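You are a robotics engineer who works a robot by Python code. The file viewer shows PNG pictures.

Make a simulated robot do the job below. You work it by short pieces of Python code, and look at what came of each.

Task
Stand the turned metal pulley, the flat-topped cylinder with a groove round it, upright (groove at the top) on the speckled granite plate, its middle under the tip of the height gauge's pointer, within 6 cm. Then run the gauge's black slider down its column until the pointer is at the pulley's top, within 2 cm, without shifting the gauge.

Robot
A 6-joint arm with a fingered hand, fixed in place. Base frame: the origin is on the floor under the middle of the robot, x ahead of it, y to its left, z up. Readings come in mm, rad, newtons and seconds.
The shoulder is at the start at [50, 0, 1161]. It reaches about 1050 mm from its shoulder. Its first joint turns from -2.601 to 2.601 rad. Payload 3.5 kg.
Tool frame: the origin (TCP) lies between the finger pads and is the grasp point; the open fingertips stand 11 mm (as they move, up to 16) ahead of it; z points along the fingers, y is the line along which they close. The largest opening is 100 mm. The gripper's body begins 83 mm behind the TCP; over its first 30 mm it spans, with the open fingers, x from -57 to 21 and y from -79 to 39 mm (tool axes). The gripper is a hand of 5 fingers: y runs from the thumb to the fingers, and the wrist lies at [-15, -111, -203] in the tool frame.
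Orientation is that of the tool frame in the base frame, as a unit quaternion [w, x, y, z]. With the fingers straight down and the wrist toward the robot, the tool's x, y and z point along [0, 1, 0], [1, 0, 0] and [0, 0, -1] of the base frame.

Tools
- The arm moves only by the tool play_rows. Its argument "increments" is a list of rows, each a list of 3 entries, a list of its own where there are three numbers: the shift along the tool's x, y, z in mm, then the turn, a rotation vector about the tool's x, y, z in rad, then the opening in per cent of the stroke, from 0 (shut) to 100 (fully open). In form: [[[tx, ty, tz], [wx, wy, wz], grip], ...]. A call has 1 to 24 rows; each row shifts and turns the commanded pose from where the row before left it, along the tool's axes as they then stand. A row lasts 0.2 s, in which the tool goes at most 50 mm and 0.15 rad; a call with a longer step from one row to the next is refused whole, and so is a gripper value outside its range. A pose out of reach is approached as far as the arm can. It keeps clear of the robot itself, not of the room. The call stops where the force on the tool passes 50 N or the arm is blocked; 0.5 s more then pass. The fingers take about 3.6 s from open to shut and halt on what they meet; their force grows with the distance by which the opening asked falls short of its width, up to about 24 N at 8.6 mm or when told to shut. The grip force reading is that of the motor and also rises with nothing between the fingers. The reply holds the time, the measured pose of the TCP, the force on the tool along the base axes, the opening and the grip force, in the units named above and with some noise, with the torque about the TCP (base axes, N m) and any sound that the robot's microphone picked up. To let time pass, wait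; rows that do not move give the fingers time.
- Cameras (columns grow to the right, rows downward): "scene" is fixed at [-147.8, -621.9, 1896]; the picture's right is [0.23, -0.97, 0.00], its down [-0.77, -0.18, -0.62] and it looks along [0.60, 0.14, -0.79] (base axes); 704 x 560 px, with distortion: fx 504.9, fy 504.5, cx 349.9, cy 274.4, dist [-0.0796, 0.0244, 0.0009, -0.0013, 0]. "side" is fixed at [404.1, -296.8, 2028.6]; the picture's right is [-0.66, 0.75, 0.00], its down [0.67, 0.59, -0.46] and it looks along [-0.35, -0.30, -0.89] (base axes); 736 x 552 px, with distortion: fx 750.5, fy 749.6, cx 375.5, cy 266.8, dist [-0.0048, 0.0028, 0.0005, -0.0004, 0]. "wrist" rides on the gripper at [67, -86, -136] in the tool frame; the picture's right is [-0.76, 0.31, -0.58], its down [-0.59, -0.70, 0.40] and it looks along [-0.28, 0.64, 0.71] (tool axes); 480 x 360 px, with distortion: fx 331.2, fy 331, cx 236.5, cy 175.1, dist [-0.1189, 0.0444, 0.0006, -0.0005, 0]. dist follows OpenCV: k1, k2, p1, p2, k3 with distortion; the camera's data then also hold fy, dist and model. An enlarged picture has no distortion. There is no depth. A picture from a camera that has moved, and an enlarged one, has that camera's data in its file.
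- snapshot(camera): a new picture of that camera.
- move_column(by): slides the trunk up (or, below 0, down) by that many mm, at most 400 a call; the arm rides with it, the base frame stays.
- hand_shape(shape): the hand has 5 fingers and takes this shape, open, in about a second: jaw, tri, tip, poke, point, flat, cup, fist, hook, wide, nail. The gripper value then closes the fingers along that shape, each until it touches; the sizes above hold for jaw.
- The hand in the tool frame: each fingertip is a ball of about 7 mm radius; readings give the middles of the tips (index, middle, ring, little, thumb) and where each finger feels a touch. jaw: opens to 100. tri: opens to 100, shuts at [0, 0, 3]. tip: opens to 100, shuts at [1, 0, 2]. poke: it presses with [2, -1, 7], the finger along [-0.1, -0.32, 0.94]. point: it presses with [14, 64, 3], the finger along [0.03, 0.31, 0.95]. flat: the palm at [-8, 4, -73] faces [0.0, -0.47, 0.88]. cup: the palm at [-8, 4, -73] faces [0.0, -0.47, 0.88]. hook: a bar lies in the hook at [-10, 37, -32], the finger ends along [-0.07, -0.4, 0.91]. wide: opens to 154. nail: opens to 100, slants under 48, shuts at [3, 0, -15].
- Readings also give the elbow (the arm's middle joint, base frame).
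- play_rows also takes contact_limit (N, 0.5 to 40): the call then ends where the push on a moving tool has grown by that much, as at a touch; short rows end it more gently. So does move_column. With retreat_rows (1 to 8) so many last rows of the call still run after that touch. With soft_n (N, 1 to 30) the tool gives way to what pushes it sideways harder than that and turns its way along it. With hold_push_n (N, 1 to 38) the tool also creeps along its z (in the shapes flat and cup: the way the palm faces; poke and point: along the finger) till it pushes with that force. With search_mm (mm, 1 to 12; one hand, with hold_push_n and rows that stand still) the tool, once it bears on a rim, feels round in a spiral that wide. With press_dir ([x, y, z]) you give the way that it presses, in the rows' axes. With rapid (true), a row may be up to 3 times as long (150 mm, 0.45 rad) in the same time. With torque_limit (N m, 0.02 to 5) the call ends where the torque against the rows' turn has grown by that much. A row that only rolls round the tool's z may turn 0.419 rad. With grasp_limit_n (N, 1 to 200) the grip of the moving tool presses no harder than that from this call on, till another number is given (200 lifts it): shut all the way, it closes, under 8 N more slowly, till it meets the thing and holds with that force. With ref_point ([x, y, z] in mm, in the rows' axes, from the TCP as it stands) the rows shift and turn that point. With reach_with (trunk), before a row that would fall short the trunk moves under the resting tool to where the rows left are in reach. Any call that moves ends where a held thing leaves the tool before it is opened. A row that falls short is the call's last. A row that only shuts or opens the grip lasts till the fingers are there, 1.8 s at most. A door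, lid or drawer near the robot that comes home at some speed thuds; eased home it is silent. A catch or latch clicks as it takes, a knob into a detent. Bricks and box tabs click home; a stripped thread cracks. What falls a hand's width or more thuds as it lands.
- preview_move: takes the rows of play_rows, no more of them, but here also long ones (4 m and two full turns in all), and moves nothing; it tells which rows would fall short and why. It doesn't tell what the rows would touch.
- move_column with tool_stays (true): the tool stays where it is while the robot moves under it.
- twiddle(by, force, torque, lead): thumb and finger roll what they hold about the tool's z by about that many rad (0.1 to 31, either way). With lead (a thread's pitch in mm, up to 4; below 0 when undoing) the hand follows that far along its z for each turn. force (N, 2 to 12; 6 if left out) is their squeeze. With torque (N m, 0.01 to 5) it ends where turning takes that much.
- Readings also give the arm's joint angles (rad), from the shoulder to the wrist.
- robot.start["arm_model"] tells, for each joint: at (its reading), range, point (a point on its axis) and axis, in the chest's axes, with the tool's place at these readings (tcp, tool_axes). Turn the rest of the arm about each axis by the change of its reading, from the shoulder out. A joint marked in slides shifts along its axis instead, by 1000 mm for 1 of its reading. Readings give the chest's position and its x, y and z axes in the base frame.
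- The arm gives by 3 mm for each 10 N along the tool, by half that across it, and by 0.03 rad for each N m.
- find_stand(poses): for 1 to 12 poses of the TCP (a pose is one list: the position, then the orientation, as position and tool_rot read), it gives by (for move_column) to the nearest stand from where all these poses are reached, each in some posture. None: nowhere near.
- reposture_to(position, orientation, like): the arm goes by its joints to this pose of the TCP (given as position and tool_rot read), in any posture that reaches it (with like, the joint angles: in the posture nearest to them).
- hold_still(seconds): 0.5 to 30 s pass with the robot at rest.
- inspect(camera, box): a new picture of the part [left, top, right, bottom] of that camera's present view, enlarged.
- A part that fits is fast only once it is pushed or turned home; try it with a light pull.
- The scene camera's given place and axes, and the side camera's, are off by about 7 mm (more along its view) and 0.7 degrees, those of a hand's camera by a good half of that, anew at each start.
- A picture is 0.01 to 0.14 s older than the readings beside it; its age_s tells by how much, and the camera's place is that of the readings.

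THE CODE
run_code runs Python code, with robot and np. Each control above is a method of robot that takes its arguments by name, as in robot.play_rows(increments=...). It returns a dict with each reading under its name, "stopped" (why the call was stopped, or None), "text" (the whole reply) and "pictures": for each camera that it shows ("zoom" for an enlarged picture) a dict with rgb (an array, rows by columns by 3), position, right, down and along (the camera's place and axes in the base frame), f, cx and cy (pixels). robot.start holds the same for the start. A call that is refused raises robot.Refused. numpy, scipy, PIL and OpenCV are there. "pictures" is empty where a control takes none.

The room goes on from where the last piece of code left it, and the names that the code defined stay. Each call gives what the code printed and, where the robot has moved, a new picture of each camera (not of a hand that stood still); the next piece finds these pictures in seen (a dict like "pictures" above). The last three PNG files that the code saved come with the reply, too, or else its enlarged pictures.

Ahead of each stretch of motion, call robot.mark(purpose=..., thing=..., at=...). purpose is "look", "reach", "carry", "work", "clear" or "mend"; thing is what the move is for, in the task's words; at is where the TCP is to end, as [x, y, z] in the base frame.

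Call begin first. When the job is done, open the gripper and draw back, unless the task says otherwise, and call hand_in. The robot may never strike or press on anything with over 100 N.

Request:
begin()

```text
The code runs in /workdir/runs/start0.
clock: 0.0
position: [643.0, -373.5, 1408.2]
tool_rot: [0.0, 0.707, 0.707, 0.0]
ft_force: [0.6, -0.1, 0.1]
torque: [0.02, 0.02, 0.01]
opening: 100.1
grasp_force: 0.0
shape: jaw
fingertips: [[5.8, 55.5, 0.2], [-11.1, 57.6, 4.4], [-27.9, 56.2, 0.1], [-43.4, 53.3, -21.1], [-0.4, -58.3, 2.3]]
joint angles: [0.679, 2.201, 0.0, 0.284, 0.389, -1.663, -0.534]
elbow: [469.8, -335.7, 1553.4]
trunk travel left (down, up): [-656.0, 54.0]
chest position: [0.8, -0.8, 1161.2]
chest axes: [[1.0, -0.0002, -0.0006], [0.0002, 1.0, 0.0003], [0.0006, -0.0003, 1.0]]
at 0 s; pictures: scene, wrist, side
```

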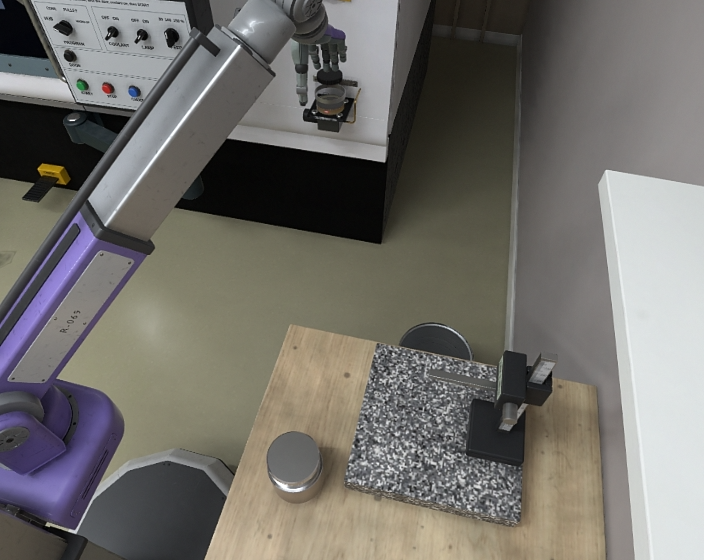

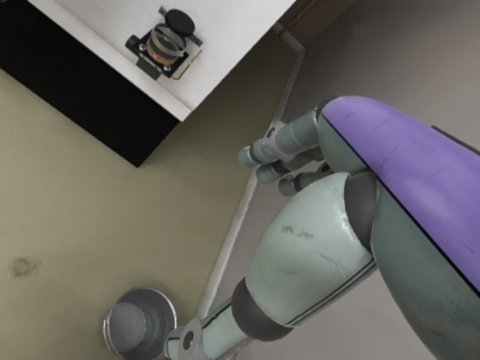

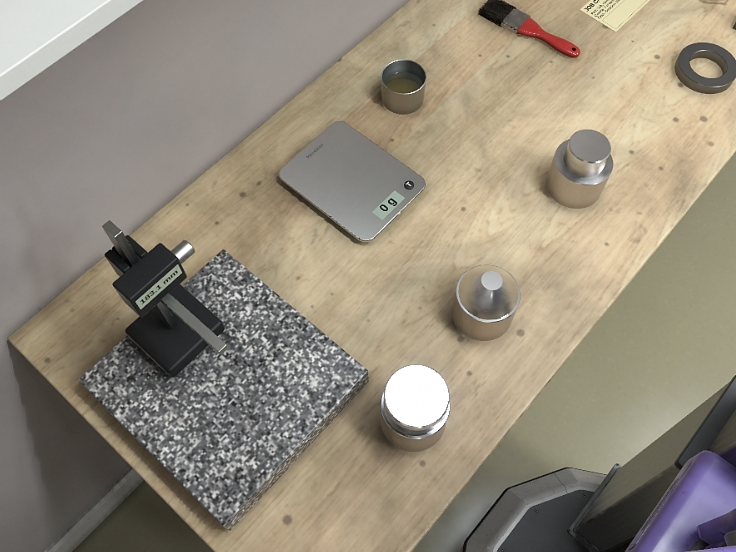

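```python
import json
print(robot.start.keys())
print(robot.start["arm_model"])
for k,v in robot.start["pictures"].items():
    print(k,{a:(b if a!='rgb' else b.shape) for a,b in v.items()})
from PIL import Image
Z={}
def insp(name,cam,box):
    r=robot.inspect(camera=cam,box=box)
    p=r['pictures']['zoom']
    Z[name]=p
    Image.fromarray(p['rgb']).save(name+'.png')
    print(name,{a:(b if a!='rgb' else b.shape) for a,b in p.items()})
    return p
insp('s_g','scene',[410,330,580,480])
insp('d_g','side',[80,205,260,385])
insp('s_p','scene',[245,415,345,515])
```

```text
dict_keys(['stopped', 'text', 'clock', 'position', 'tool_rot', 'ft_force', 'torque', 'opening', 'grasp_force', 'shape', 'fingertips', 'joint angles', 'elbow', 'trunk travel left (down, up)', 'chest position', 'chest axes', 'pictures', 'arm_model'])
{'at': [0.67876, 2.20138, 0.0, 0.28519, 0.38903, -1.66347, -0.53442], 'range': [[-2.56563, 2.56563], [0.66323, 2.40855], [0.0, 0.0], [0.0, 0.33161], [-2.86234, 2.86234], [-2.00713, 2.00713], [-3.00197, 3.00197]], 'point': [[49.4, 0.3, -129.7], [49.3, 0.3, 0.3], [275.5, -182.2, 212.8], [467.2, -336.9, 392.8], [467.2, -336.9, 392.8], [530.0, -387.6, 451.8], [569.2, -387.7, 399.9]], 'axis': [[0.0006, -0.0003, -1.0], [-0.6279, -0.7783, -0.0002], [0.0, 0.0, 0.0], [0.6283, -0.507, 0.5901], [0.6283, -0.507, 0.5901], [-0.4067, -0.8606, -0.3064], [0.6022, -0.0004, -0.7983]], 'slides': [False, False, False, True, False, False, False], 'tcp': [641.4, -372.7, 249.0], 'tool_axes': [[0.0001, 1.0, -0.0004], [1.0, -0.0001, 0.0005], [0.0005, -0.0004, -1.0]]}
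scene {'position': array([-147.8, -621.9, 1896. ]), 'right': array([ 0.2259, -0.9742,  0.    ]), 'down': array([-0.7678, -0.178 , -0.6154]), 'along': array([ 0.5995,  0.139 , -0.7882]), 'f': 504.9, 'cx': 349.9, 'cy': 274.4, 'fy': 504.5, 'dist': array([-0.0796,  0.0244,  0.0009, -0.0013,  0.    ]), 'model': 'radial', 'age_s': 0.079, 'rgb': (560, 704, 3)}
wrist {'position': array([ 557.8, -305.8, 1544.3]), 'right': array([ 0.3071, -0.7569,  0.5769]), 'down': array([-0.7041, -0.5886, -0.3974]), 'along': array([ 0.6403, -0.2842, -0.7136]), 'f': 331.2, 'cx': 236.5, 'cy': 175.1, 'fy': 331.0, 'dist': array([-0.1189,  0.0444,  0.0006, -0.0005,  0.    ]), 'model': 'radial', 'age_s': 0.104, 'rgb': (360, 480, 3)}
side {'position': array([ 404.1, -296.8, 2028.6]), 'right': array([-0.6617,  0.7497,  0.    ]), 'down': array([ 0.6656,  0.5875, -0.4603]), 'along': array([-0.3451, -0.3046, -0.8878]), 'f': 750.5, 'cx': 375.5, 'cy': 266.8, 'fy': 749.6, 'dist': array([-0.0048,  0.0028,  0.0005, -0.0004,  0.    ]), 'model': 'radial', 'age_s': 0.102, 'rgb': (552, 736, 3)}
s_g {'position': array([-147.8, -621.9, 1896. ]), 'right': array([ 0.2259, -0.9742,  0.    ]), 'down': array([-0.7678, -0.178 , -0.6154]), 'along': array([ 0.5995,  0.139 , -0.7882]), 'f': 1825.0, 'cx': -185.4, 'cy': -201.6, 'age_s': 0.079, 'rgb': (563, 704, 3)}
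d_g {'position': array([ 404.1, -296.8, 2028.6]), 'right': array([-0.6617,  0.7497,  0.    ]), 'down': array([ 0.6656,  0.5875, -0.4603]), 'along': array([-0.3451, -0.3046, -0.8878]), 'f': 2291.5, 'cx': 995.4, 'cy': 189.0, 'age_s': 0.102, 'rgb': (550, 736, 3)}
s_p {'position': array([-147.8, -621.9, 1896. ]), 'right': array([ 0.2259, -0.9742,  0.    ]), 'down': array([-0.7678, -0.178 , -0.6154]), 'along': array([ 0.5995,  0.139 , -0.7882]), 'f': 2738.2, 'cx': 654.5, 'cy': -767.3, 'age_s': 0.079, 'rgb': (563, 704, 3)}
at 0 s; pictures: s_g.png, d_g.png, s_p.png
```

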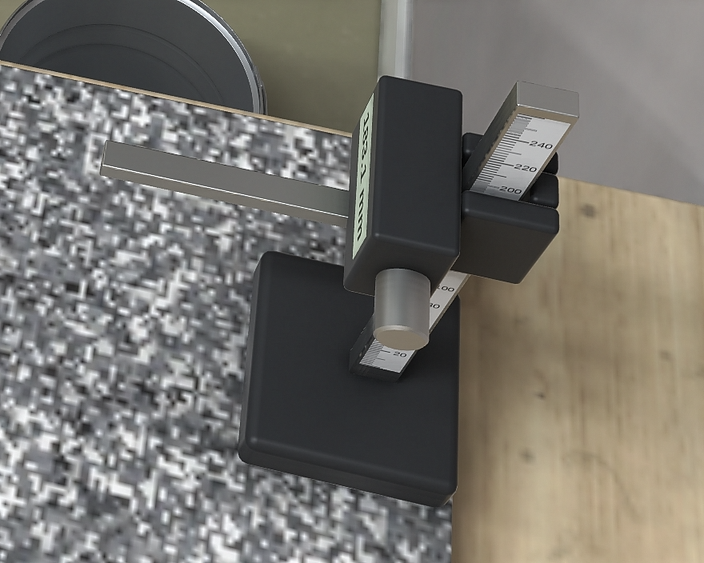

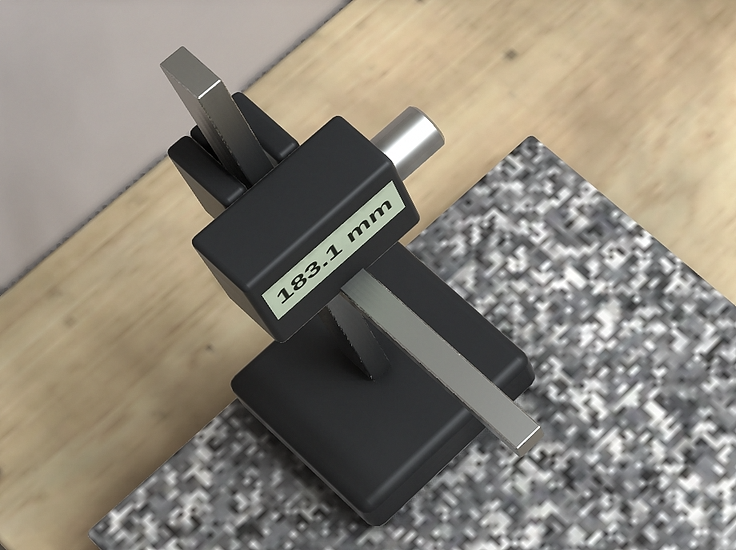

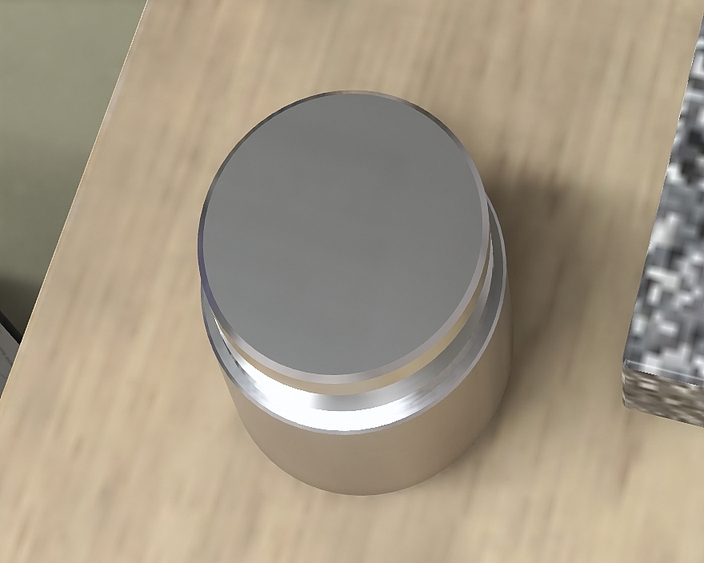

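```python
insp('d_p','side',[360,350,470,460])
insp('d_p2','side',[435,250,545,360])
insp('d_p3','side',[525,115,635,225])
```

```text
d_p {'position': array([ 404.1, -296.8, 2028.6]), 'right': array([-0.6617,  0.7497,  0.    ]), 'down': array([ 0.6656,  0.5875, -0.4603]), 'along': array([-0.3451, -0.3046, -0.8878]), 'f': 3750.4, 'cx': 170.4, 'cy': -416.3, 'age_s': 0.102, 'rgb': (550, 736, 3)}
d_p2 {'position': array([ 404.1, -296.8, 2028.6]), 'right': array([-0.6617,  0.7497,  0.    ]), 'down': array([ 0.6656,  0.5875, -0.4603]), 'along': array([-0.3451, -0.3046, -0.8878]), 'f': 3750.4, 'cx': -204.6, 'cy': 84.1, 'age_s': 0.102, 'rgb': (550, 736, 3)}
d_p3 {'position': array([ 404.1, -296.8, 2028.6]), 'right': array([-0.6617,  0.7497,  0.    ]), 'down': array([ 0.6656,  0.5875, -0.4603]), 'along': array([-0.3451, -0.3046, -0.8878]), 'f': 3741.9, 'cx': -652.9, 'cy': 759.0, 'age_s': 0.102, 'rgb': (550, 736, 3)}
at 0 s; pictures: d_p.png, d_p2.png, d_p3.png
```

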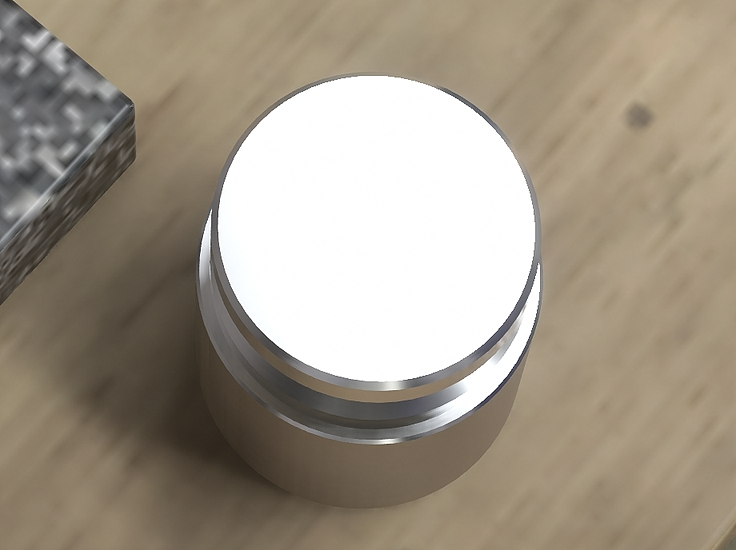

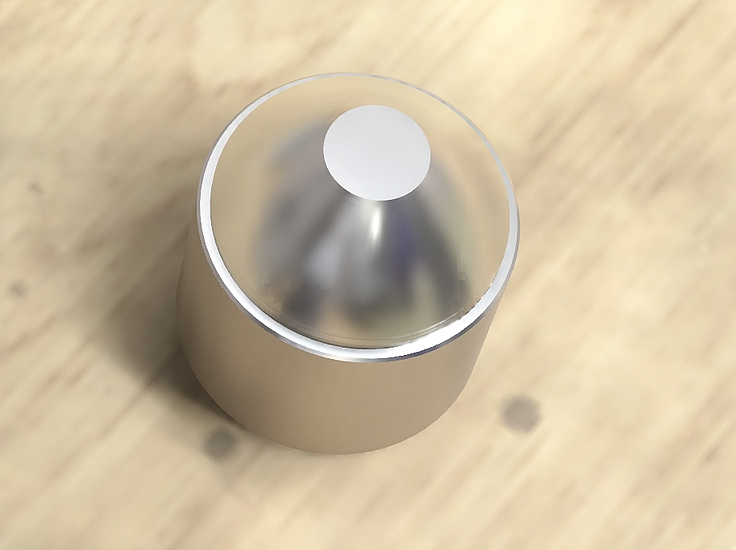

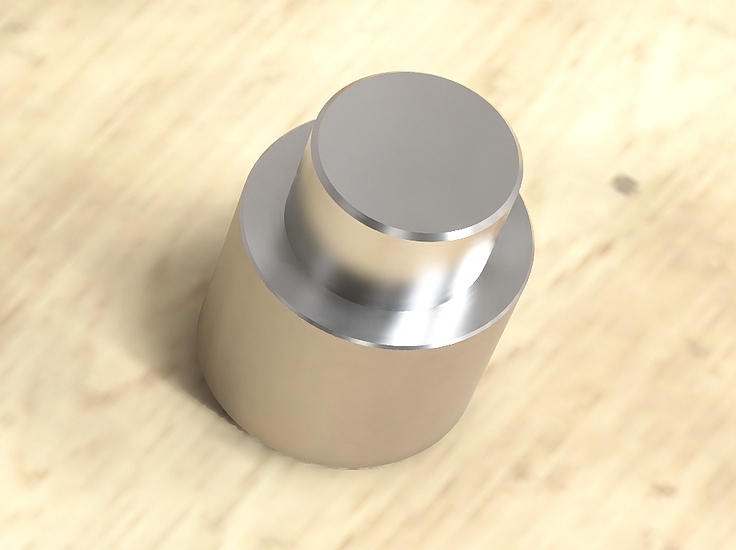

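```python
import cv2
np.set_printoptions(precision=3,suppress=True,linewidth=150)
S=robot.start['pictures']
def ray(p,uv):
    if 'dist' in p:
        K=np.array([[p['f'],0,p['cx']],[0,p.get('fy',p['f']),p['cy']],[0,0,1]])
        x,y=cv2.undistortPoints(np.array([[uv]],float),K,np.array(p['dist']))[0,0]
    else:
        x=(uv[0]-p['cx'])/p['f'];y=(uv[1]-p['cy'])/p['f']
    d=p['along']+x*p['right']+y*p['down']
    return np.array(p['position']),d/np.linalg.norm(d)
def proj(p,X):
    d=np.array(X,float)-p['position']
    x,y=d@p['right']/(d@p['along']),d@p['down']/(d@p['along'])
    if 'dist' in p:
        k1,k2,p1,p2,k3=p['dist'];r2=x*x+y*y;s=1+k1*r2+k2*r2*r2
        x,y=x*s+2*p1*x*y+p2*(r2+2*x*x),y*s+p1*(r2+2*y*y)+2*p2*x*y
    return np.array([p['f']*x+p['cx'],p.get('fy',p['f'])*y+p['cy']]).T
def tri(*obs):
    A=np.zeros((3,3));b=np.zeros(3);rs=[ray(p,uv) for p,uv in obs]
    for o,d in rs:
        M=np.eye(3)-np.outer(d,d);A+=M;b+=M@o
    X=np.linalg.solve(A,b)
    return X,[(np.eye(3)-np.outer(d,d))@(o-X) for o,d in rs]
def onz(p,uv,z):
    o,d=ray(p,uv);return o+d*(z-o[2])/d[2]
print('pulley top',tri((Z['s_p'],(344,235)),(Z['d_p'],(376,229))))
sg,dg=Z['s_g'],Z['d_g']
pairs={'tip +x top':((106,141),(516,448)),'tip -x top':((103,166),(540,427)),
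'coltop +x front':((519,82),(199,98)),'coltop -x front':((517,106),(220,81)),'coltop +x back':((578,93),(161,63)),'coltop -x back':((579,117),(183,46)),
'slider top +x front':((381,77),(250,281)),'slider top -x front':((373,236),(390,158)),'slider top +x back':((461,92),(193,240)),'slider top -x back':((458,256),(339,116)),
'base top +x front':((263,253),(371,513)),'base top -x front':((247,441),(530,360)),
}
for k,(a,b) in pairs.items():
    X,e=tri((sg,a),(dg,b));print(k,X,e[0])
pairs2={'plate +x front':((377,344),(228,523)),'plate -x front':((346,482),(368,372)),'plate -x back':((520,519),(224,250)),'table corner back':((597,385),(8,340)),'knot':((347,375),(287,520))}
for k,(a,b) in pairs2.items():
    X,e=tri((S['scene'],a),(S['side'],b));print(k,X,e[0])
insp('s_all','scene',[200,300,620,560]);insp('d_all','side',[0,200,470,552])
```

```text
pulley top (array([ 115.689, -464.235,  996.694]), [array([-3.644,  5.884,  0.017]), array([ 3.644, -5.884, -0.017])])
tip +x top [ 275.136 -670.098 1125.531] [-2.933  5.494 -1.899]
tip -x top [ 262.082 -670.093 1124.931] [-2.751  5.15  -1.736]
coltop +x front [ 274.711 -822.282 1243.431] [-1.972  4.205 -2.525]
coltop -x front [ 263.999 -822.046 1242.791] [-2.159  4.568 -2.71 ]
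coltop +x back [ 274.556 -845.355 1244.156] [-1.964  4.249 -2.684]
coltop -x back [ 263.706 -845.522 1243.614] [-1.92   4.146 -2.59 ]
slider top +x front [ 305.262 -782.318 1179.029] [-2.456  5.004 -2.619]
slider top -x front [ 228.65  -783.025 1176.962] [-2.786  5.525 -2.634]
slider top +x back [ 308.417 -818.043 1173.946] [-2.14   4.472 -2.524]
slider top -x back [ 229.08  -818.224 1172.723] [-2.231  4.555 -2.356]
base top +x front [ 321.642 -772.633  950.351] [-2.626  5.077 -2.074]
base top -x front [ 214.137 -772.017  954.436] [-2.691  5.081 -1.806]
plate +x front [ 415.017 -557.022  928.538] [-2.133  3.886 -0.959]
plate -x front [ 115.523 -559.305  918.465] [-3.004  5.068 -0.449]
plate -x back [ 117.456 -881.428  925.   ] [-2.282  4.428 -1.778]
table corner back [  457.513 -1059.647   863.798] [-1.4    3.149 -2.141]
knot [ 353.997 -505.685  875.768] [-3.422  5.91  -0.963]
s_all {'position': array([-147.8, -621.9, 1896. ]), 'right': array([ 0.226, -0.974,  0.   ]), 'down': array([-0.768, -0.178, -0.615]), 'along': array([ 0.6  ,  0.139, -0.788]), 'f': 814.4, 'cx': 248.2, 'cy': 75.4, 'age_s': 0.079, 'rgb': (563, 704, 3)}
d_all {'position': array([ 404.1, -296.8, 2028.6]), 'right': array([-0.662,  0.75 ,  0.   ]), 'down': array([ 0.666,  0.588, -0.46 ]), 'along': array([-0.345, -0.305, -0.888]), 'f': 1171.5, 'cx': 587.3, 'cy': 104.5, 'age_s': 0.102, 'rgb': (550, 736, 3)}
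at 0 s; pictures: s_all.png, d_all.png
```

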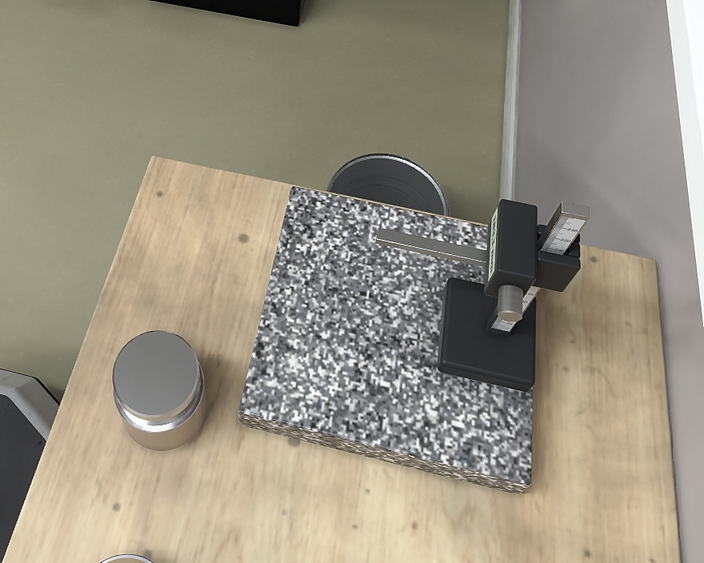

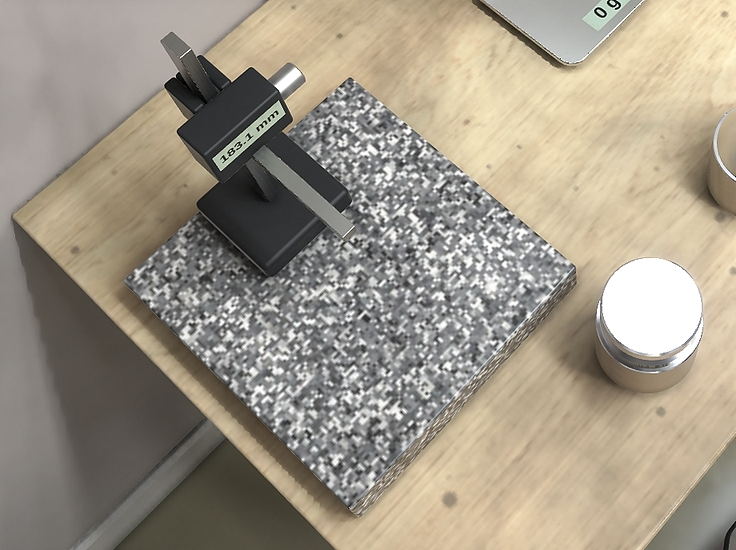

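```python
from scipy.spatial.transform import Rotation as Rot
def q2R(q): return Rot.from_quat([q[1],q[2],q[3],q[0]]).as_matrix()
def R2q(R):
    q=Rot.from_matrix(R).as_quat();return [float(q[3]),float(q[0]),float(q[1]),float(q[2])]
st=robot.start
P0=np.array(st['position']);R0=q2R(st['tool_rot'])
tips0=P0+np.array(st['fingertips'])@R0.T
p=insp('s_hand','scene',[265,15,375,135])
im=p['rgb'].copy()
for t in tips0:
    u=proj(p,t);print(u);cv2.circle(im,tuple(np.round(u).astype(int).tolist()),3,(255,0,0),-1)
Image.fromarray(im).save('s_hand.png')
insp('s_c1','scene',[320,440,420,520]);insp('d_c1','side',[310,330,430,420])
```

```text
s_hand {'position': array([-147.8, -621.9, 1896. ]), 'right': array([ 0.226, -0.974,  0.   ]), 'down': array([-0.768, -0.178, -0.615]), 'along': array([ 0.6  ,  0.139, -0.788]), 'f': 2269.0, 'cx': 488.5, 'cy': 1194.2, 'age_s': 0.079, 'rgb': (563, 704, 3)}
[350.347 228.394]
[392.023 240.417]
[430.794 237.123]
[465.798 195.003]
[287.618 389.537]
s_c1 {'position': array([-147.8, -621.9, 1896. ]), 'right': array([ 0.226, -0.974,  0.   ]), 'down': array([-0.768, -0.178, -0.615]), 'along': array([ 0.6  ,  0.139, -0.788]), 'f': 3409.4, 'cx': 212.1, 'cy': -1127.7, 'age_s': 0.079, 'rgb': (563, 704, 3)}
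d_c1 {'position': array([ 404.1, -296.8, 2028.6]), 'right': array([-0.662,  0.75 ,  0.   ]), 'down': array([ 0.666,  0.588, -0.46 ]), 'along': array([-0.345, -0.305, -0.888]), 'f': 4583.0, 'cx': 401.3, 'cy': -386.6, 'age_s': 0.102, 'rgb': (550, 736, 3)}
at 0 s; pictures: s_hand.png, s_c1.png, d_c1.png
```

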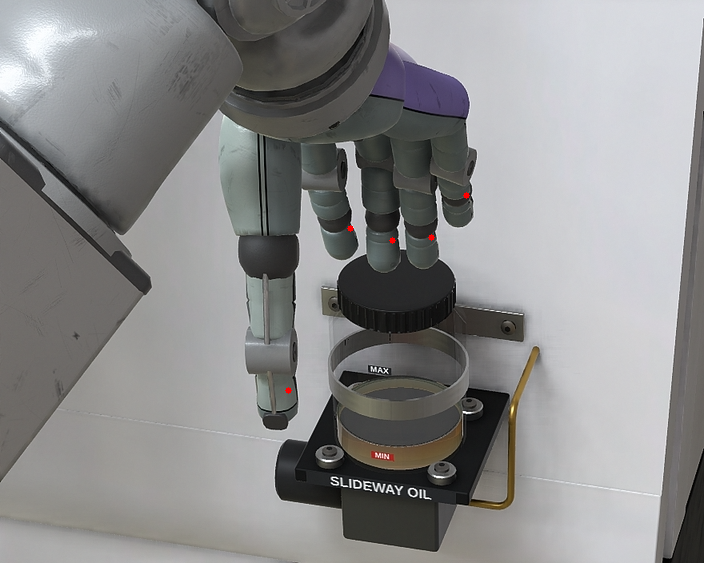

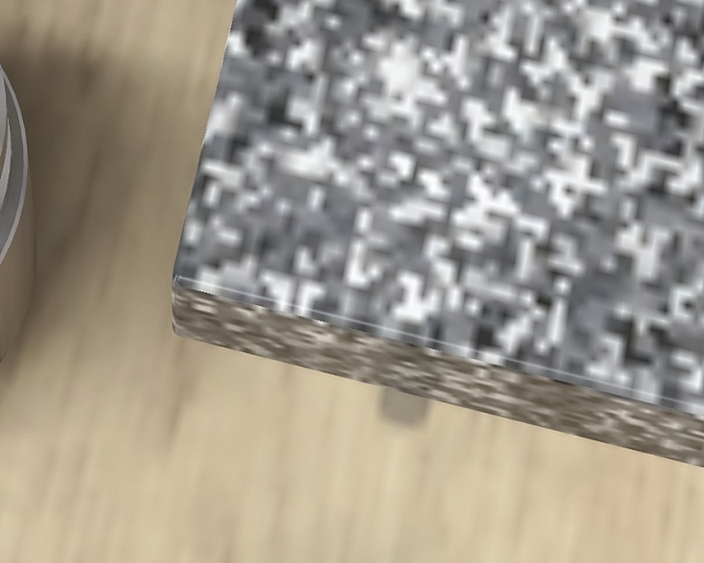

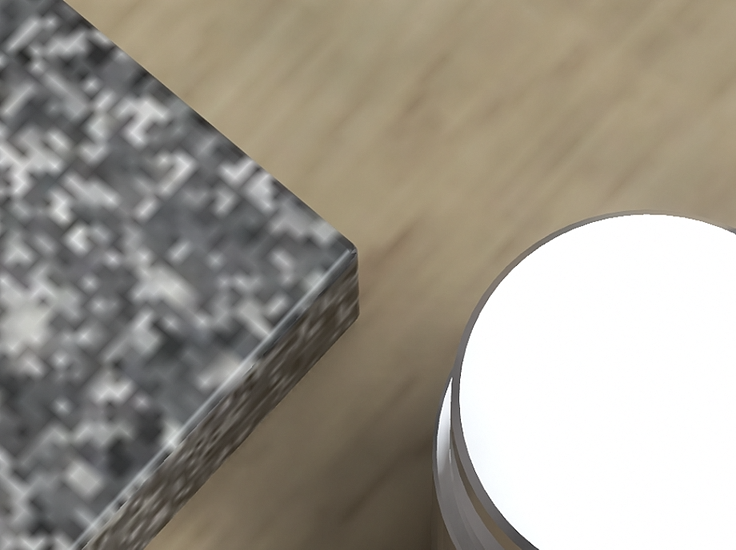

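```python
def grid(names,out):
    ims=[Z[n]['rgb'] for n in names]
    h=max(i.shape[0] for i in ims)
    Image.fromarray(np.hstack([np.pad(i,((0,h-i.shape[0]),(0,0),(0,0))) for i in ims])).save(out)
insp('s_c2','scene',[280,310,400,406]);insp('d_c2','side',[190,460,310,550]);insp('s_c3','scene',[460,450,580,546])
```

```text
s_c2 {'position': array([-147.8, -621.9, 1896. ]), 'right': array([ 0.226, -0.974,  0.   ]), 'down': array([-0.768, -0.178, -0.615]), 'along': array([ 0.6  ,  0.139, -0.788]), 'f': 2937.4, 'cx': 409.6, 'cy': -207.5, 'age_s': 0.079, 'rgb': (563, 704, 3)}
d_c2 {'position': array([ 404.1, -296.8, 2028.6]), 'right': array([-0.662,  0.75 ,  0.   ]), 'down': array([ 0.666,  0.588, -0.46 ]), 'along': array([-0.345, -0.305, -0.888]), 'f': 4583.0, 'cx': 1134.2, 'cy': -1181.4, 'age_s': 0.102, 'rgb': (550, 736, 3)}
s_c3 {'position': array([-147.8, -621.9, 1896. ]), 'right': array([ 0.226, -0.974,  0.   ]), 'down': array([-0.768, -0.178, -0.615]), 'along': array([ 0.6  ,  0.139, -0.788]), 'f': 2742.7, 'cx': -600.7, 'cy': -966.9, 'age_s': 0.079, 'rgb': (563, 704, 3)}
at 0 s; pictures: s_c2.png, d_c2.png, s_c3.png
```

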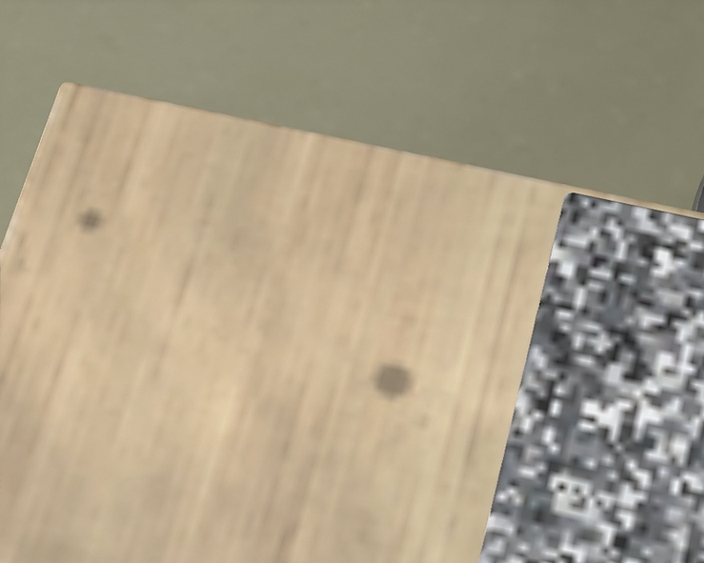

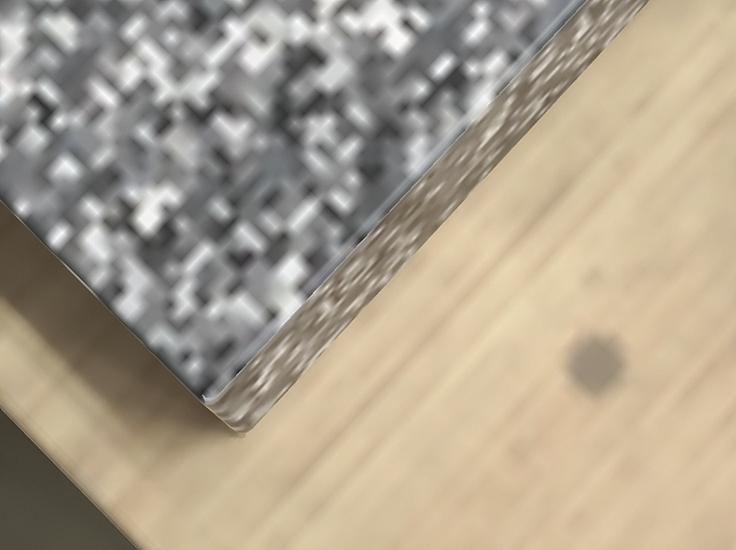

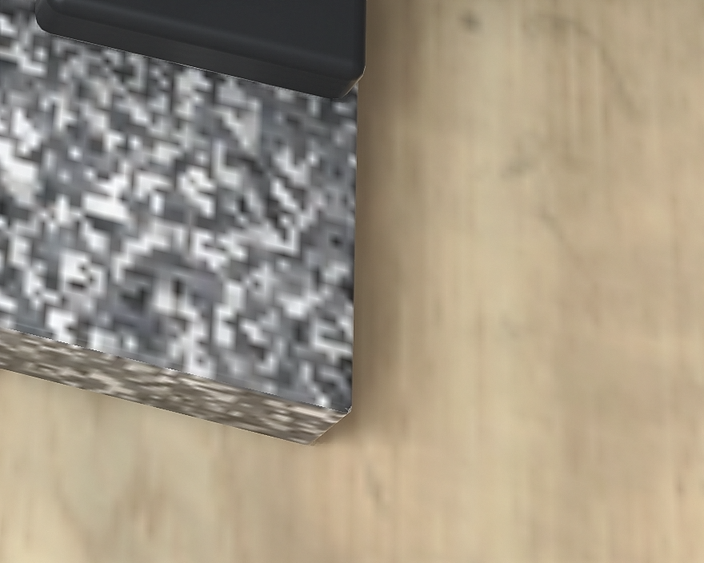

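```python
insp('d_c3','side',[170,200,290,290]);insp('d_c4','side',[0,315,120,405]);insp('s_c4','scene',[500,340,620,436])
```

```text
d_c3 {'position': array([ 404.1, -296.8, 2028.6]), 'right': array([-0.662,  0.75 ,  0.   ]), 'down': array([ 0.666,  0.588, -0.46 ]), 'along': array([-0.345, -0.305, -0.888]), 'f': 4578.8, 'cx': 1255.6, 'cy': 408.4, 'age_s': 0.102, 'rgb': (550, 736, 3)}
d_c4 {'position': array([ 404.1, -296.8, 2028.6]), 'right': array([-0.662,  0.75 ,  0.   ]), 'down': array([ 0.666,  0.588, -0.46 ]), 'along': array([-0.345, -0.305, -0.888]), 'f': 4583.0, 'cx': 2294.8, 'cy': -294.4, 'age_s': 0.102, 'rgb': (550, 736, 3)}
s_c4 {'position': array([-147.8, -621.9, 1896. ]), 'right': array([ 0.226, -0.974,  0.   ]), 'down': array([-0.768, -0.178, -0.615]), 'along': array([ 0.6  ,  0.139, -0.788]), 'f': 2796.0, 'cx': -839.2, 'cy': -362.8, 'age_s': 0.079, 'rgb': (563, 704, 3)}
at 0 s; pictures: d_c3.png, d_c4.png, s_c4.png
```

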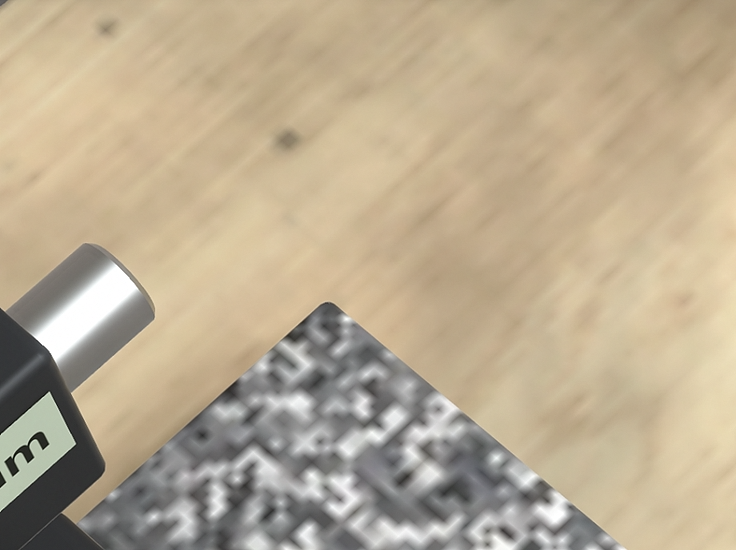

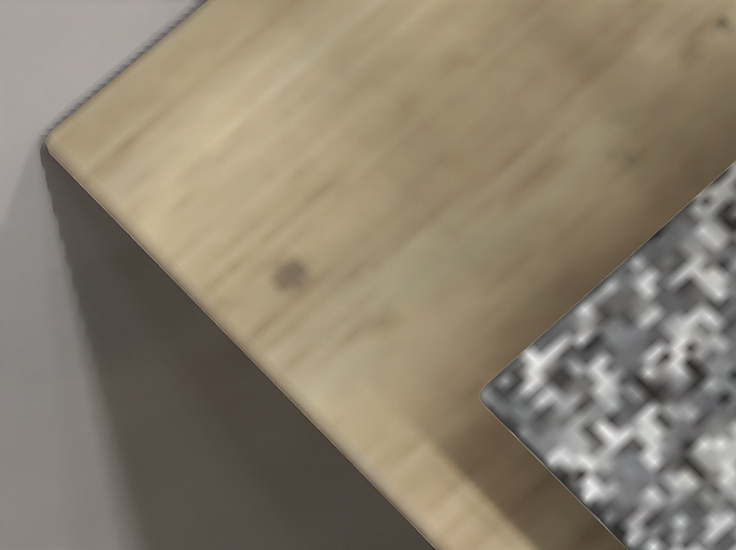

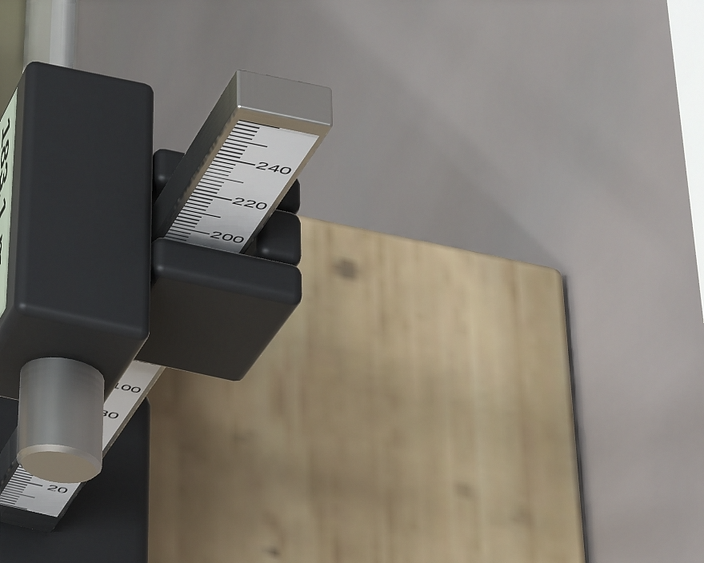

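```python
from scipy.optimize import least_squares
def adj(p,c):
    R=Rot.from_rotvec(c[3:6]).as_matrix();q=dict(p)
    q['position']=p['position']+c[:3]
    for k in('right','down','along'):q[k]=R@p[k]
    return q
PR={ 'ptop':(('s_p',(344,235)),('d_p',(376,229))),
'tipA':(('s_g',(106,141)),('d_g',(516,448))),'tipB':(('s_g',(103,166)),('d_g',(540,427))),
'c1':(('s_g',(519,82)),('d_g',(199,98))),'c2':(('s_g',(517,106)),('d_g',(220,81))),'c3':(('s_g',(578,93)),('d_g',(161,63))),'c4':(('s_g',(579,117)),('d_g',(183,46))),
'p1':(('s_c1',(174,280)),('d_c1',(357,249))),'p1b':(('s_c1',(172,333)),('d_c1',(360,317))),
'p2':(('s_c2',(565,192)),('d_c2',(206,404))),'p3':(('s_c3',(351,412)),('d_c3',(328,299))),
'k1':(('s_c2',(393,381)),('d_c2',(596,365))),'k2':(('s_c4',(345,268)),('d_c4',(290,275))),'tc':(('s_c4',(562,270)),('d_c4',(44,144))),'k3':(('s_c4',(272,552)),('d_c4',(721,22))),
}
names=list(PR)
tipobs=[(341,243),(383,256),(423,252),(458,211),(277,408)]
def res(v,align=True):
    cs,cd=v[:6],v[6:12];X=dict(zip(names,v[12:].reshape(-1,3)));r=[]
    for c in(cs,cd): r+=list(c[:3]/5)+list(c[3:]/np.radians(0.5))
    for n in names:
        (a,ua),(b,ub)=PR[n]
        r+=list((proj(adj(Z[a],cs),X[n])-ua)/2)+list((proj(adj(Z[b],cd),X[n])-ub)/2)
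    for t,u in zip(tips0,tipobs): r+=list((proj(adj(Z['s_hand'],cs),t)-u)/6)
    for a,b in[('p1','p2'),('p1','p3'),('k1','k2'),('k1','tc'),('k1','k3'),('k1','p1b')]: r.append((X[a][2]-X[b][2])/0.7)
    r+=list((X['p1']-X['p1b'])[:2]/0.3)
    r.append((X['p2']-X['p1'])@(X['p3']-X['p1'])/300/0.5)
    cc=(X['c1']+X['c2']+X['c3']+X['c4'])/4
    if align:
        r.append((X['p1'][1]-X['p2'][1])/0.7);r.append((X['p1'][0]-X['p3'][0])/0.7)
        r.append((cc[0]-(X['p1'][0]+X['p2'][0])/2)/1.)
    return np.array(r)
v0=np.r_[np.zeros(12),np.concatenate([tri((Z[PR[n][0][0]],PR[n][0][1]),(Z[PR[n][1][0]],PR[n][1][1]))[0] for n in names])]
for al in(False,True):
    s=least_squares(res,v0,args=(al,),x_scale='jac');v=s.x
    C=np.linalg.inv(s.jac.T@s.jac);sd=np.sqrt(np.diag(C))
    print(al,s.cost,v[:3],np.degrees(v[3:6]),v[6:9],np.degrees(v[9:12]))
    for n,x,e in zip(names,v[12:].reshape(-1,3),sd[12:].reshape(-1,3)):print(' ',n,x,e)
CS,CD=v[:6],v[6:12]
```

```text
False 8.476324592293148 [ 1.826 -1.532 -0.967] [-0.278 -0.446  0.089] [-2.835  4.712 -0.368] [-0.184  0.085 -0.215]
  ptop [ 117.318 -465.807 1008.098] [4.228 3.24  9.564]
  tipA [ 273.744 -668.873 1138.128] [5.221 2.786 7.807]
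  tipB [ 260.814 -668.812 1137.517] [5.135 2.824 7.828]
  c1 [ 272.169 -818.354 1255.834] [5.283 3.588 6.487]
  c2 [ 261.622 -818.099 1255.218] [5.22  3.613 6.508]
  c3 [ 271.91  -840.972 1256.902] [5.343 3.775 6.493]
  c4 [ 261.184 -841.11  1256.381] [5.28  3.802 6.514]
  p1 [ 117.374 -557.366  942.559] [ 4.553  3.325 10.606]
  p1b [ 117.418 -557.253  892.309] [ 4.575  3.352 11.297]
  p2 [ 418.407 -558.42   942.349] [ 6.84   2.364 10.55 ]
  p3 [ 116.018 -878.638  942.505] [ 5.187  5.288 10.69 ]
  k1 [ 352.146 -507.411  892.32 ] [ 6.29   2.649 11.278]
  k2 [ 429.846 -969.215  892.621] [ 8.075  5.764 11.284]
  tc [  449.729 -1050.397   891.79 ] [ 8.502  6.669 11.294]
  k3 [ 308.32  -940.199  892.566] [ 6.877  5.612 11.311]
True 8.831299131235587 [ 2.587 -3.585 -0.606] [-0.324 -0.435  0.267] [-2.818  4.646 -0.363] [-0.227  0.098 -0.017]
  ptop [ 117.559 -467.702 1007.811] [3.667 2.247 8.627]
  tipA [ 274.786 -670.277 1137.915] [4.427 2.133 7.223]
  tipB [ 261.847 -670.259 1137.308] [4.351 2.139 7.237]
  c1 [ 273.761 -819.8   1255.743] [4.391 3.019 6.124]
  c2 [ 263.205 -819.579 1255.128] [4.333 3.022 6.139]
  c3 [ 273.578 -842.44  1256.818] [4.41  3.206 6.132]
  c4 [ 262.846 -842.613 1256.3  ] [4.351 3.213 6.147]
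  p1 [ 117.866 -559.388  942.246] [3.834 2.17  9.485]
  p1b [ 117.92  -559.281  891.949] [ 3.844  2.206 10.11 ]
  p2 [ 419.091 -559.385  942.023] [5.722 2.049 9.456]
  p3 [ 117.663 -880.917  942.205] [3.982 4.156 9.548]
  k1 [ 352.621 -508.63   891.948] [ 5.261  2.185 10.109]
  k2 [ 431.974 -970.582  892.247] [ 6.33   5.046 10.126]
  tc [  452.157 -1051.798   891.417] [ 6.588  5.876 10.136]
  k3 [ 310.257 -941.945  892.199] [ 5.323  4.77  10.14 ]
at 0 s; pictures: none, as the robot has not moved
```

```python
def circ(c,r,z,n=120):
    a=np.linspace(0,2*np.pi,n);return np.c_[c[0]+r*np.cos(a),c[1]+r*np.sin(a),np.full(n,z)]
pc=np.array([117.56,-467.7])
rings=[(44.5,1007.8),(46.3,1006),(46.3,999),(49.8,976),(49.8,893),(41,985)]
for n,c in(('s_p',CS),('d_p',CD)):
    p=adj(Z[n],c);im=cv2.resize(p['rgb'],None,fx=1.6,fy=1.6,interpolation=cv2.INTER_CUBIC)
    for (r,z),col in zip(rings,[(255,0,0),(0,255,0),(0,0,255),(255,0,255),(0,255,255),(255,128,0)]):
        for u in proj(p,circ(pc,r,z)): cv2.circle(im,(int(u[0]*1.6+.8),int(u[1]*1.6+.8)),1,col,-1)
    Image.fromarray(im).save('o_'+n+'.png')
```

```text
at 0 s; pictures: o_s_p.png, o_d_p.png
```

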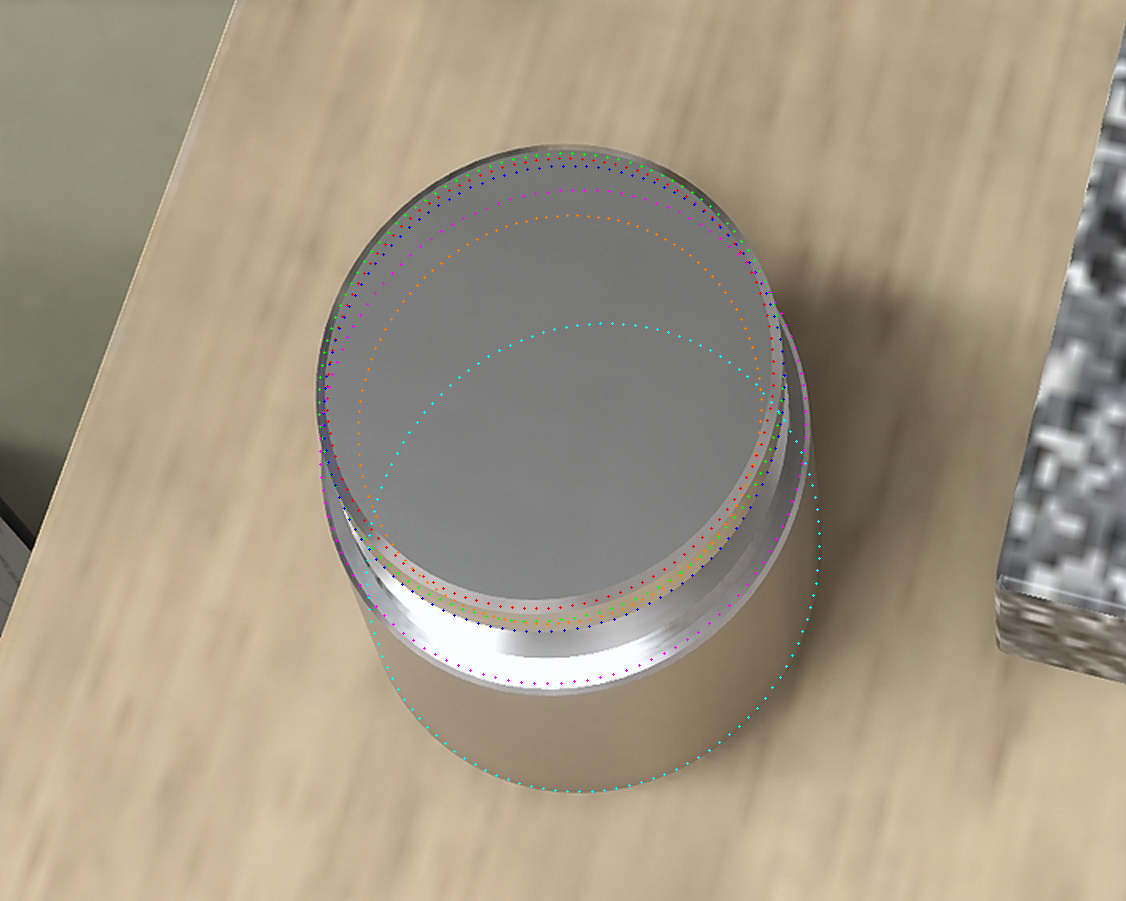

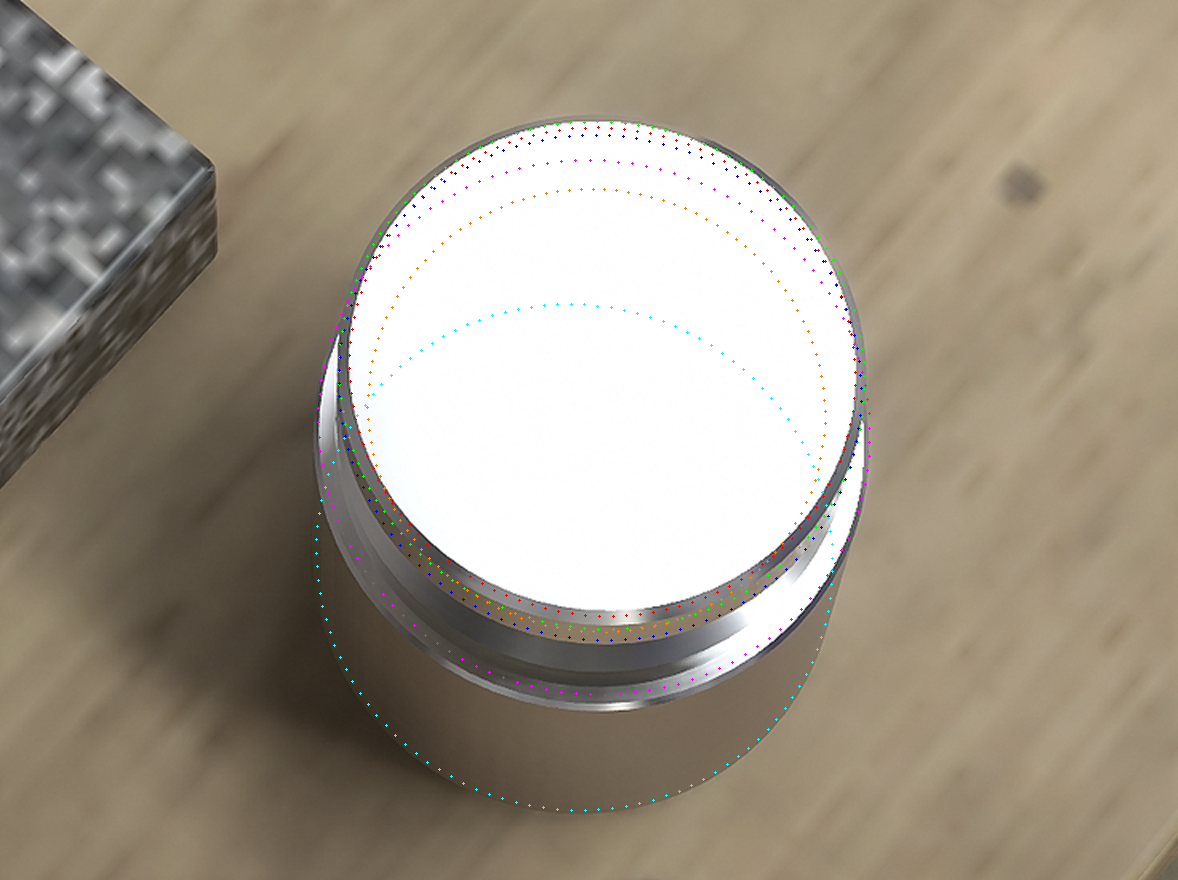

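```python
sh=adj(Z['s_hand'],CS);W=S['wrist']
for t in tips0: print('wrist proj',proj(W,t))
for k,(a,b) in {'th ball':((268,256),(266,305)),'th IP':((270,352),(196,343)),'ix PIP':((325,170),(277,143)),'ix DIP':((338,222),(256,153)),'ix tip':((341,243),(247,157)),'mid DIP':((382,222),(278,169)),'mid tip':((383,256),(266,174))}.items():
    X,e=tri((sh,a),(W,b));print(k,R0.T@(X-P0),np.linalg.norm(e[0]))
sd_=adj(S['side'],CD);sc_=adj(S['scene'],CS)
print('cone',onz(adj(Z['d_p2'],CD),(359,217),970),'step',onz(adj(Z['d_p3'],CD),(417,155),1012))
print('table front',onz(sc_,(291,324),892),onz(sc_,(207,555),892))
for k,(a,b) in pairs.items():
    X,e=tri((adj(sg,CS),a),(adj(dg,CD),b));print(k,X,np.linalg.norm(e[0]))
for z in(1300,1400,1500,1600):print('shelf',z,onz(sc_,(607,171),z),onz(sc_,(598,185),z),onz(sd_,(0,68),z),onz(sd_,(0,99),z))
AM=st['arm_model'];qa=np.array(AM['at']);LIM=np.array(AM['range'])
def fk(q,chest=np.array(st['chest position'])):
    R=np.eye(3);t=np.zeros(3)
    for i in range(7):
        ax=np.array(AM['axis'][i]);pt=np.array(AM['point'][i]);d=q[i]-qa[i]
        if i==2: continue
        if AM['slides'][i]: t=t+R@ax*1000*d
        else:
            Ri=Rot.from_rotvec(ax/np.linalg.norm(ax)*d).as_matrix();t=t+R@(pt-Ri@pt);R=R@Ri
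    return chest+R@np.array(AM['tcp'])+t,R@np.array(AM['tool_axes']).T
def ik(P,R,q0):
    def f(q):
        p,r=fk(q);return np.r_[(p-P)/200,Rot.from_matrix(r@R.T).as_rotvec(),q[2]]
    return least_squares(f,q0).x
def ori(yaw,tilt):
    # yaw: heading of the approach in the base xy plane (deg); tilt below the horizontal
    a=np.array([np.cos(np.radians(yaw)),np.sin(np.radians(yaw)),0]);u=np.array([0,0,1.]);t=np.radians(tilt)
    z=a*np.cos(t)-u*np.sin(t);x=u*np.cos(t)+a*np.sin(t)
    return np.c_[x,np.cross(z,x),z]
def track(poses,q):
    for (Pa,Ra),(Pb,Rb) in zip(poses[:-1],poses[1:]):
        rv=Rot.from_matrix(Ra.T@Rb).as_rotvec();qs=[]
        for s in np.linspace(0,1,12):
            q=ik(Pa+(Pb-Pa)*s,Ra@Rot.from_rotvec(rv*s).as_matrix(),q);qs.append(q)
        qs=np.array(qs);print('   end',q,'margin',np.minimum(qs-LIM[:,0],LIM[:,1]-qs).min(0)[[0,1,3,4,5,6]])
    return q
G=np.array([117.6,-467.7,953]);PL=np.array([268.3,-670.3,1003])
for yaw,tilt in((-130,25),(-135,25),(-140,25),(-135,35)):
    R=ori(yaw,tilt);print(yaw,tilt)
    track([(P0,R0),(G-80*R[:,2],R),(G,R),(G+[0,0,70],R),(PL,ori(-115,tilt))],qa)
```

```text
wrist proj [254.957 161.436]
wrist proj [271.169 177.682]
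wrist proj [293.616 191.731]
wrist proj [334.088 197.088]
wrist proj [189.093 354.997]
th ball [  4.225 -43.379 -48.13 ] 0.38238040165070963
th IP [  4.454 -54.837 -14.723] 2.8054119004035964
ix PIP [ 10.32   48.347 -31.221] 2.617117494991848
ix DIP [ 8.686 57.957 -5.807] 1.7748454409186636
ix tip [ 8.775 60.977  4.731] 1.708704862025747
mid DIP [-9.337 59.262 -6.81 ] 2.4103695048393154
mid tip [-9.204 61.964  7.801] 0.967333281158879
cone [ -94.067 -496.816  970.   ] step [-404.004 -527.681 1012.   ]
table front [ 451.023 -349.495  892.   ] [ -54.961 -349.176  892.   ]
tip +x top [ 274.744 -670.241 1137.907] 0.3787315723266497
tip -x top [ 261.839 -670.261 1137.313] 0.060270523353997164
coltop +x front [ 273.738 -819.788 1255.783] 0.22148679752372225
coltop -x front [ 263.159 -819.579 1255.139] 0.20395429195263493
coltop +x back [ 273.545 -842.428 1256.85 ] 0.07154760814902089
coltop -x back [ 262.821 -842.592 1256.345] 0.2266937044638461
slider top +x front [ 304.191 -780.557 1192.061] 0.36445432432218045
slider top -x front [ 228.514 -781.388 1190.   ] 0.8102601587189907
slider top +x back [ 307.24  -815.628 1187.685] 0.1944240640296192
slider top -x back [ 228.897 -815.898 1186.529] 0.2696126736291433
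base top +x front [ 320.788 -771.225  968.709] 0.511287960166867
base top -x front [ 214.862 -770.846  972.503] 0.7216059797326162
shelf 1300 [ 665.793 -929.628 1300.   ] [ 620.292 -909.341 1300.   ] [  217.643 -1094.198  1300.   ] [  247.823 -1051.818  1300.   ]
shelf 1400 [ 529.579 -878.545 1400.   ] [ 491.721 -861.666 1400.   ] [ 242.86  -984.063 1400.   ] [ 268.896 -947.502 1400.   ]
shelf 1500 [ 393.366 -827.462 1500.   ] [ 363.149 -813.99  1500.   ] [ 268.077 -873.928 1500.   ] [ 289.968 -843.187 1500.   ]
shelf 1600 [ 257.153 -776.38  1600.   ] [ 234.578 -766.315 1600.   ] [ 293.294 -763.793 1600.   ] [ 311.041 -738.871 1600.   ]
-130 25
   end [ 0.809  1.353 -0.    -0.003 -1.06  -2.019 -2.975] margin [ 1.756  0.21  -0.003  1.802 -0.48   0.027]
   end [ 0.96   1.293  0.     0.019 -1.103 -1.861 -2.992] margin [ 1.605  0.63  -0.003  1.759 -0.012  0.01 ]
   end [ 0.96   1.433  0.     0.004 -1.145 -1.922 -3.125] margin [ 1.605  0.63   0.004  1.718  0.085 -0.123]
   end [ 0.938  1.443 -0.     0.201 -1.202 -1.707 -3.229] margin [ 1.605  0.769  0.004  1.66   0.085 -0.227]
-135 25
   end [ 0.826  1.364  0.     0.02  -1.032 -2.084 -2.946] margin [ 1.74   0.21   0.02   1.831 -0.495  0.056]
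   end [ 0.972  1.303  0.     0.036 -1.074 -1.93  -2.966] margin [ 1.594  0.64   0.02   1.788 -0.076  0.036]
   end [ 0.972  1.438 -0.     0.022 -1.124 -1.992 -3.095] margin [ 1.594  0.64   0.022  1.739  0.016 -0.093]
   end [ 0.938  1.443  0.     0.201 -1.202 -1.707 -3.229] margin [ 1.594  0.774  0.022  1.66   0.016 -0.227]
-140 25
   end [ 0.845  1.373 -0.     0.043 -1.001 -2.145 -2.914] margin [ 1.721  0.21   0.043  1.861 -0.507  0.088]
   end [ 0.986  1.312  0.     0.054 -1.044 -1.996 -2.936] margin [ 1.58   0.648  0.043  1.818 -0.138  0.066]
   end [ 0.986  1.442  0.     0.04  -1.1   -2.059 -3.064] margin [ 1.58   0.648  0.04   1.762 -0.052 -0.062]
   end [ 0.938  1.443  0.     0.201 -1.202 -1.707 -3.229] margin [ 1.58   0.779  0.04   1.66  -0.052 -0.227]
-135 35
   end [ 0.871  1.451 -0.     0.015 -0.935 -2.077 -3.086] margin [ 1.694  0.21   0.015  1.927 -0.482 -0.085]
   end [ 1.002  1.365 -0.     0.032 -0.959 -1.922 -3.092] margin [ 1.563  0.701  0.015  1.904 -0.07  -0.09 ]
   end [ 1.002  1.501 -0.     0.022 -1.006 -1.998 -3.215] margin [ 1.563  0.701  0.022  1.857  0.009 -0.213]
   end [ 0.958  1.491  0.     0.205 -1.072 -1.731 -3.366] margin [ 1.563  0.827  0.022  1.79   0.009 -0.364]
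at 0 s; pictures: none, as the robot has not moved
```

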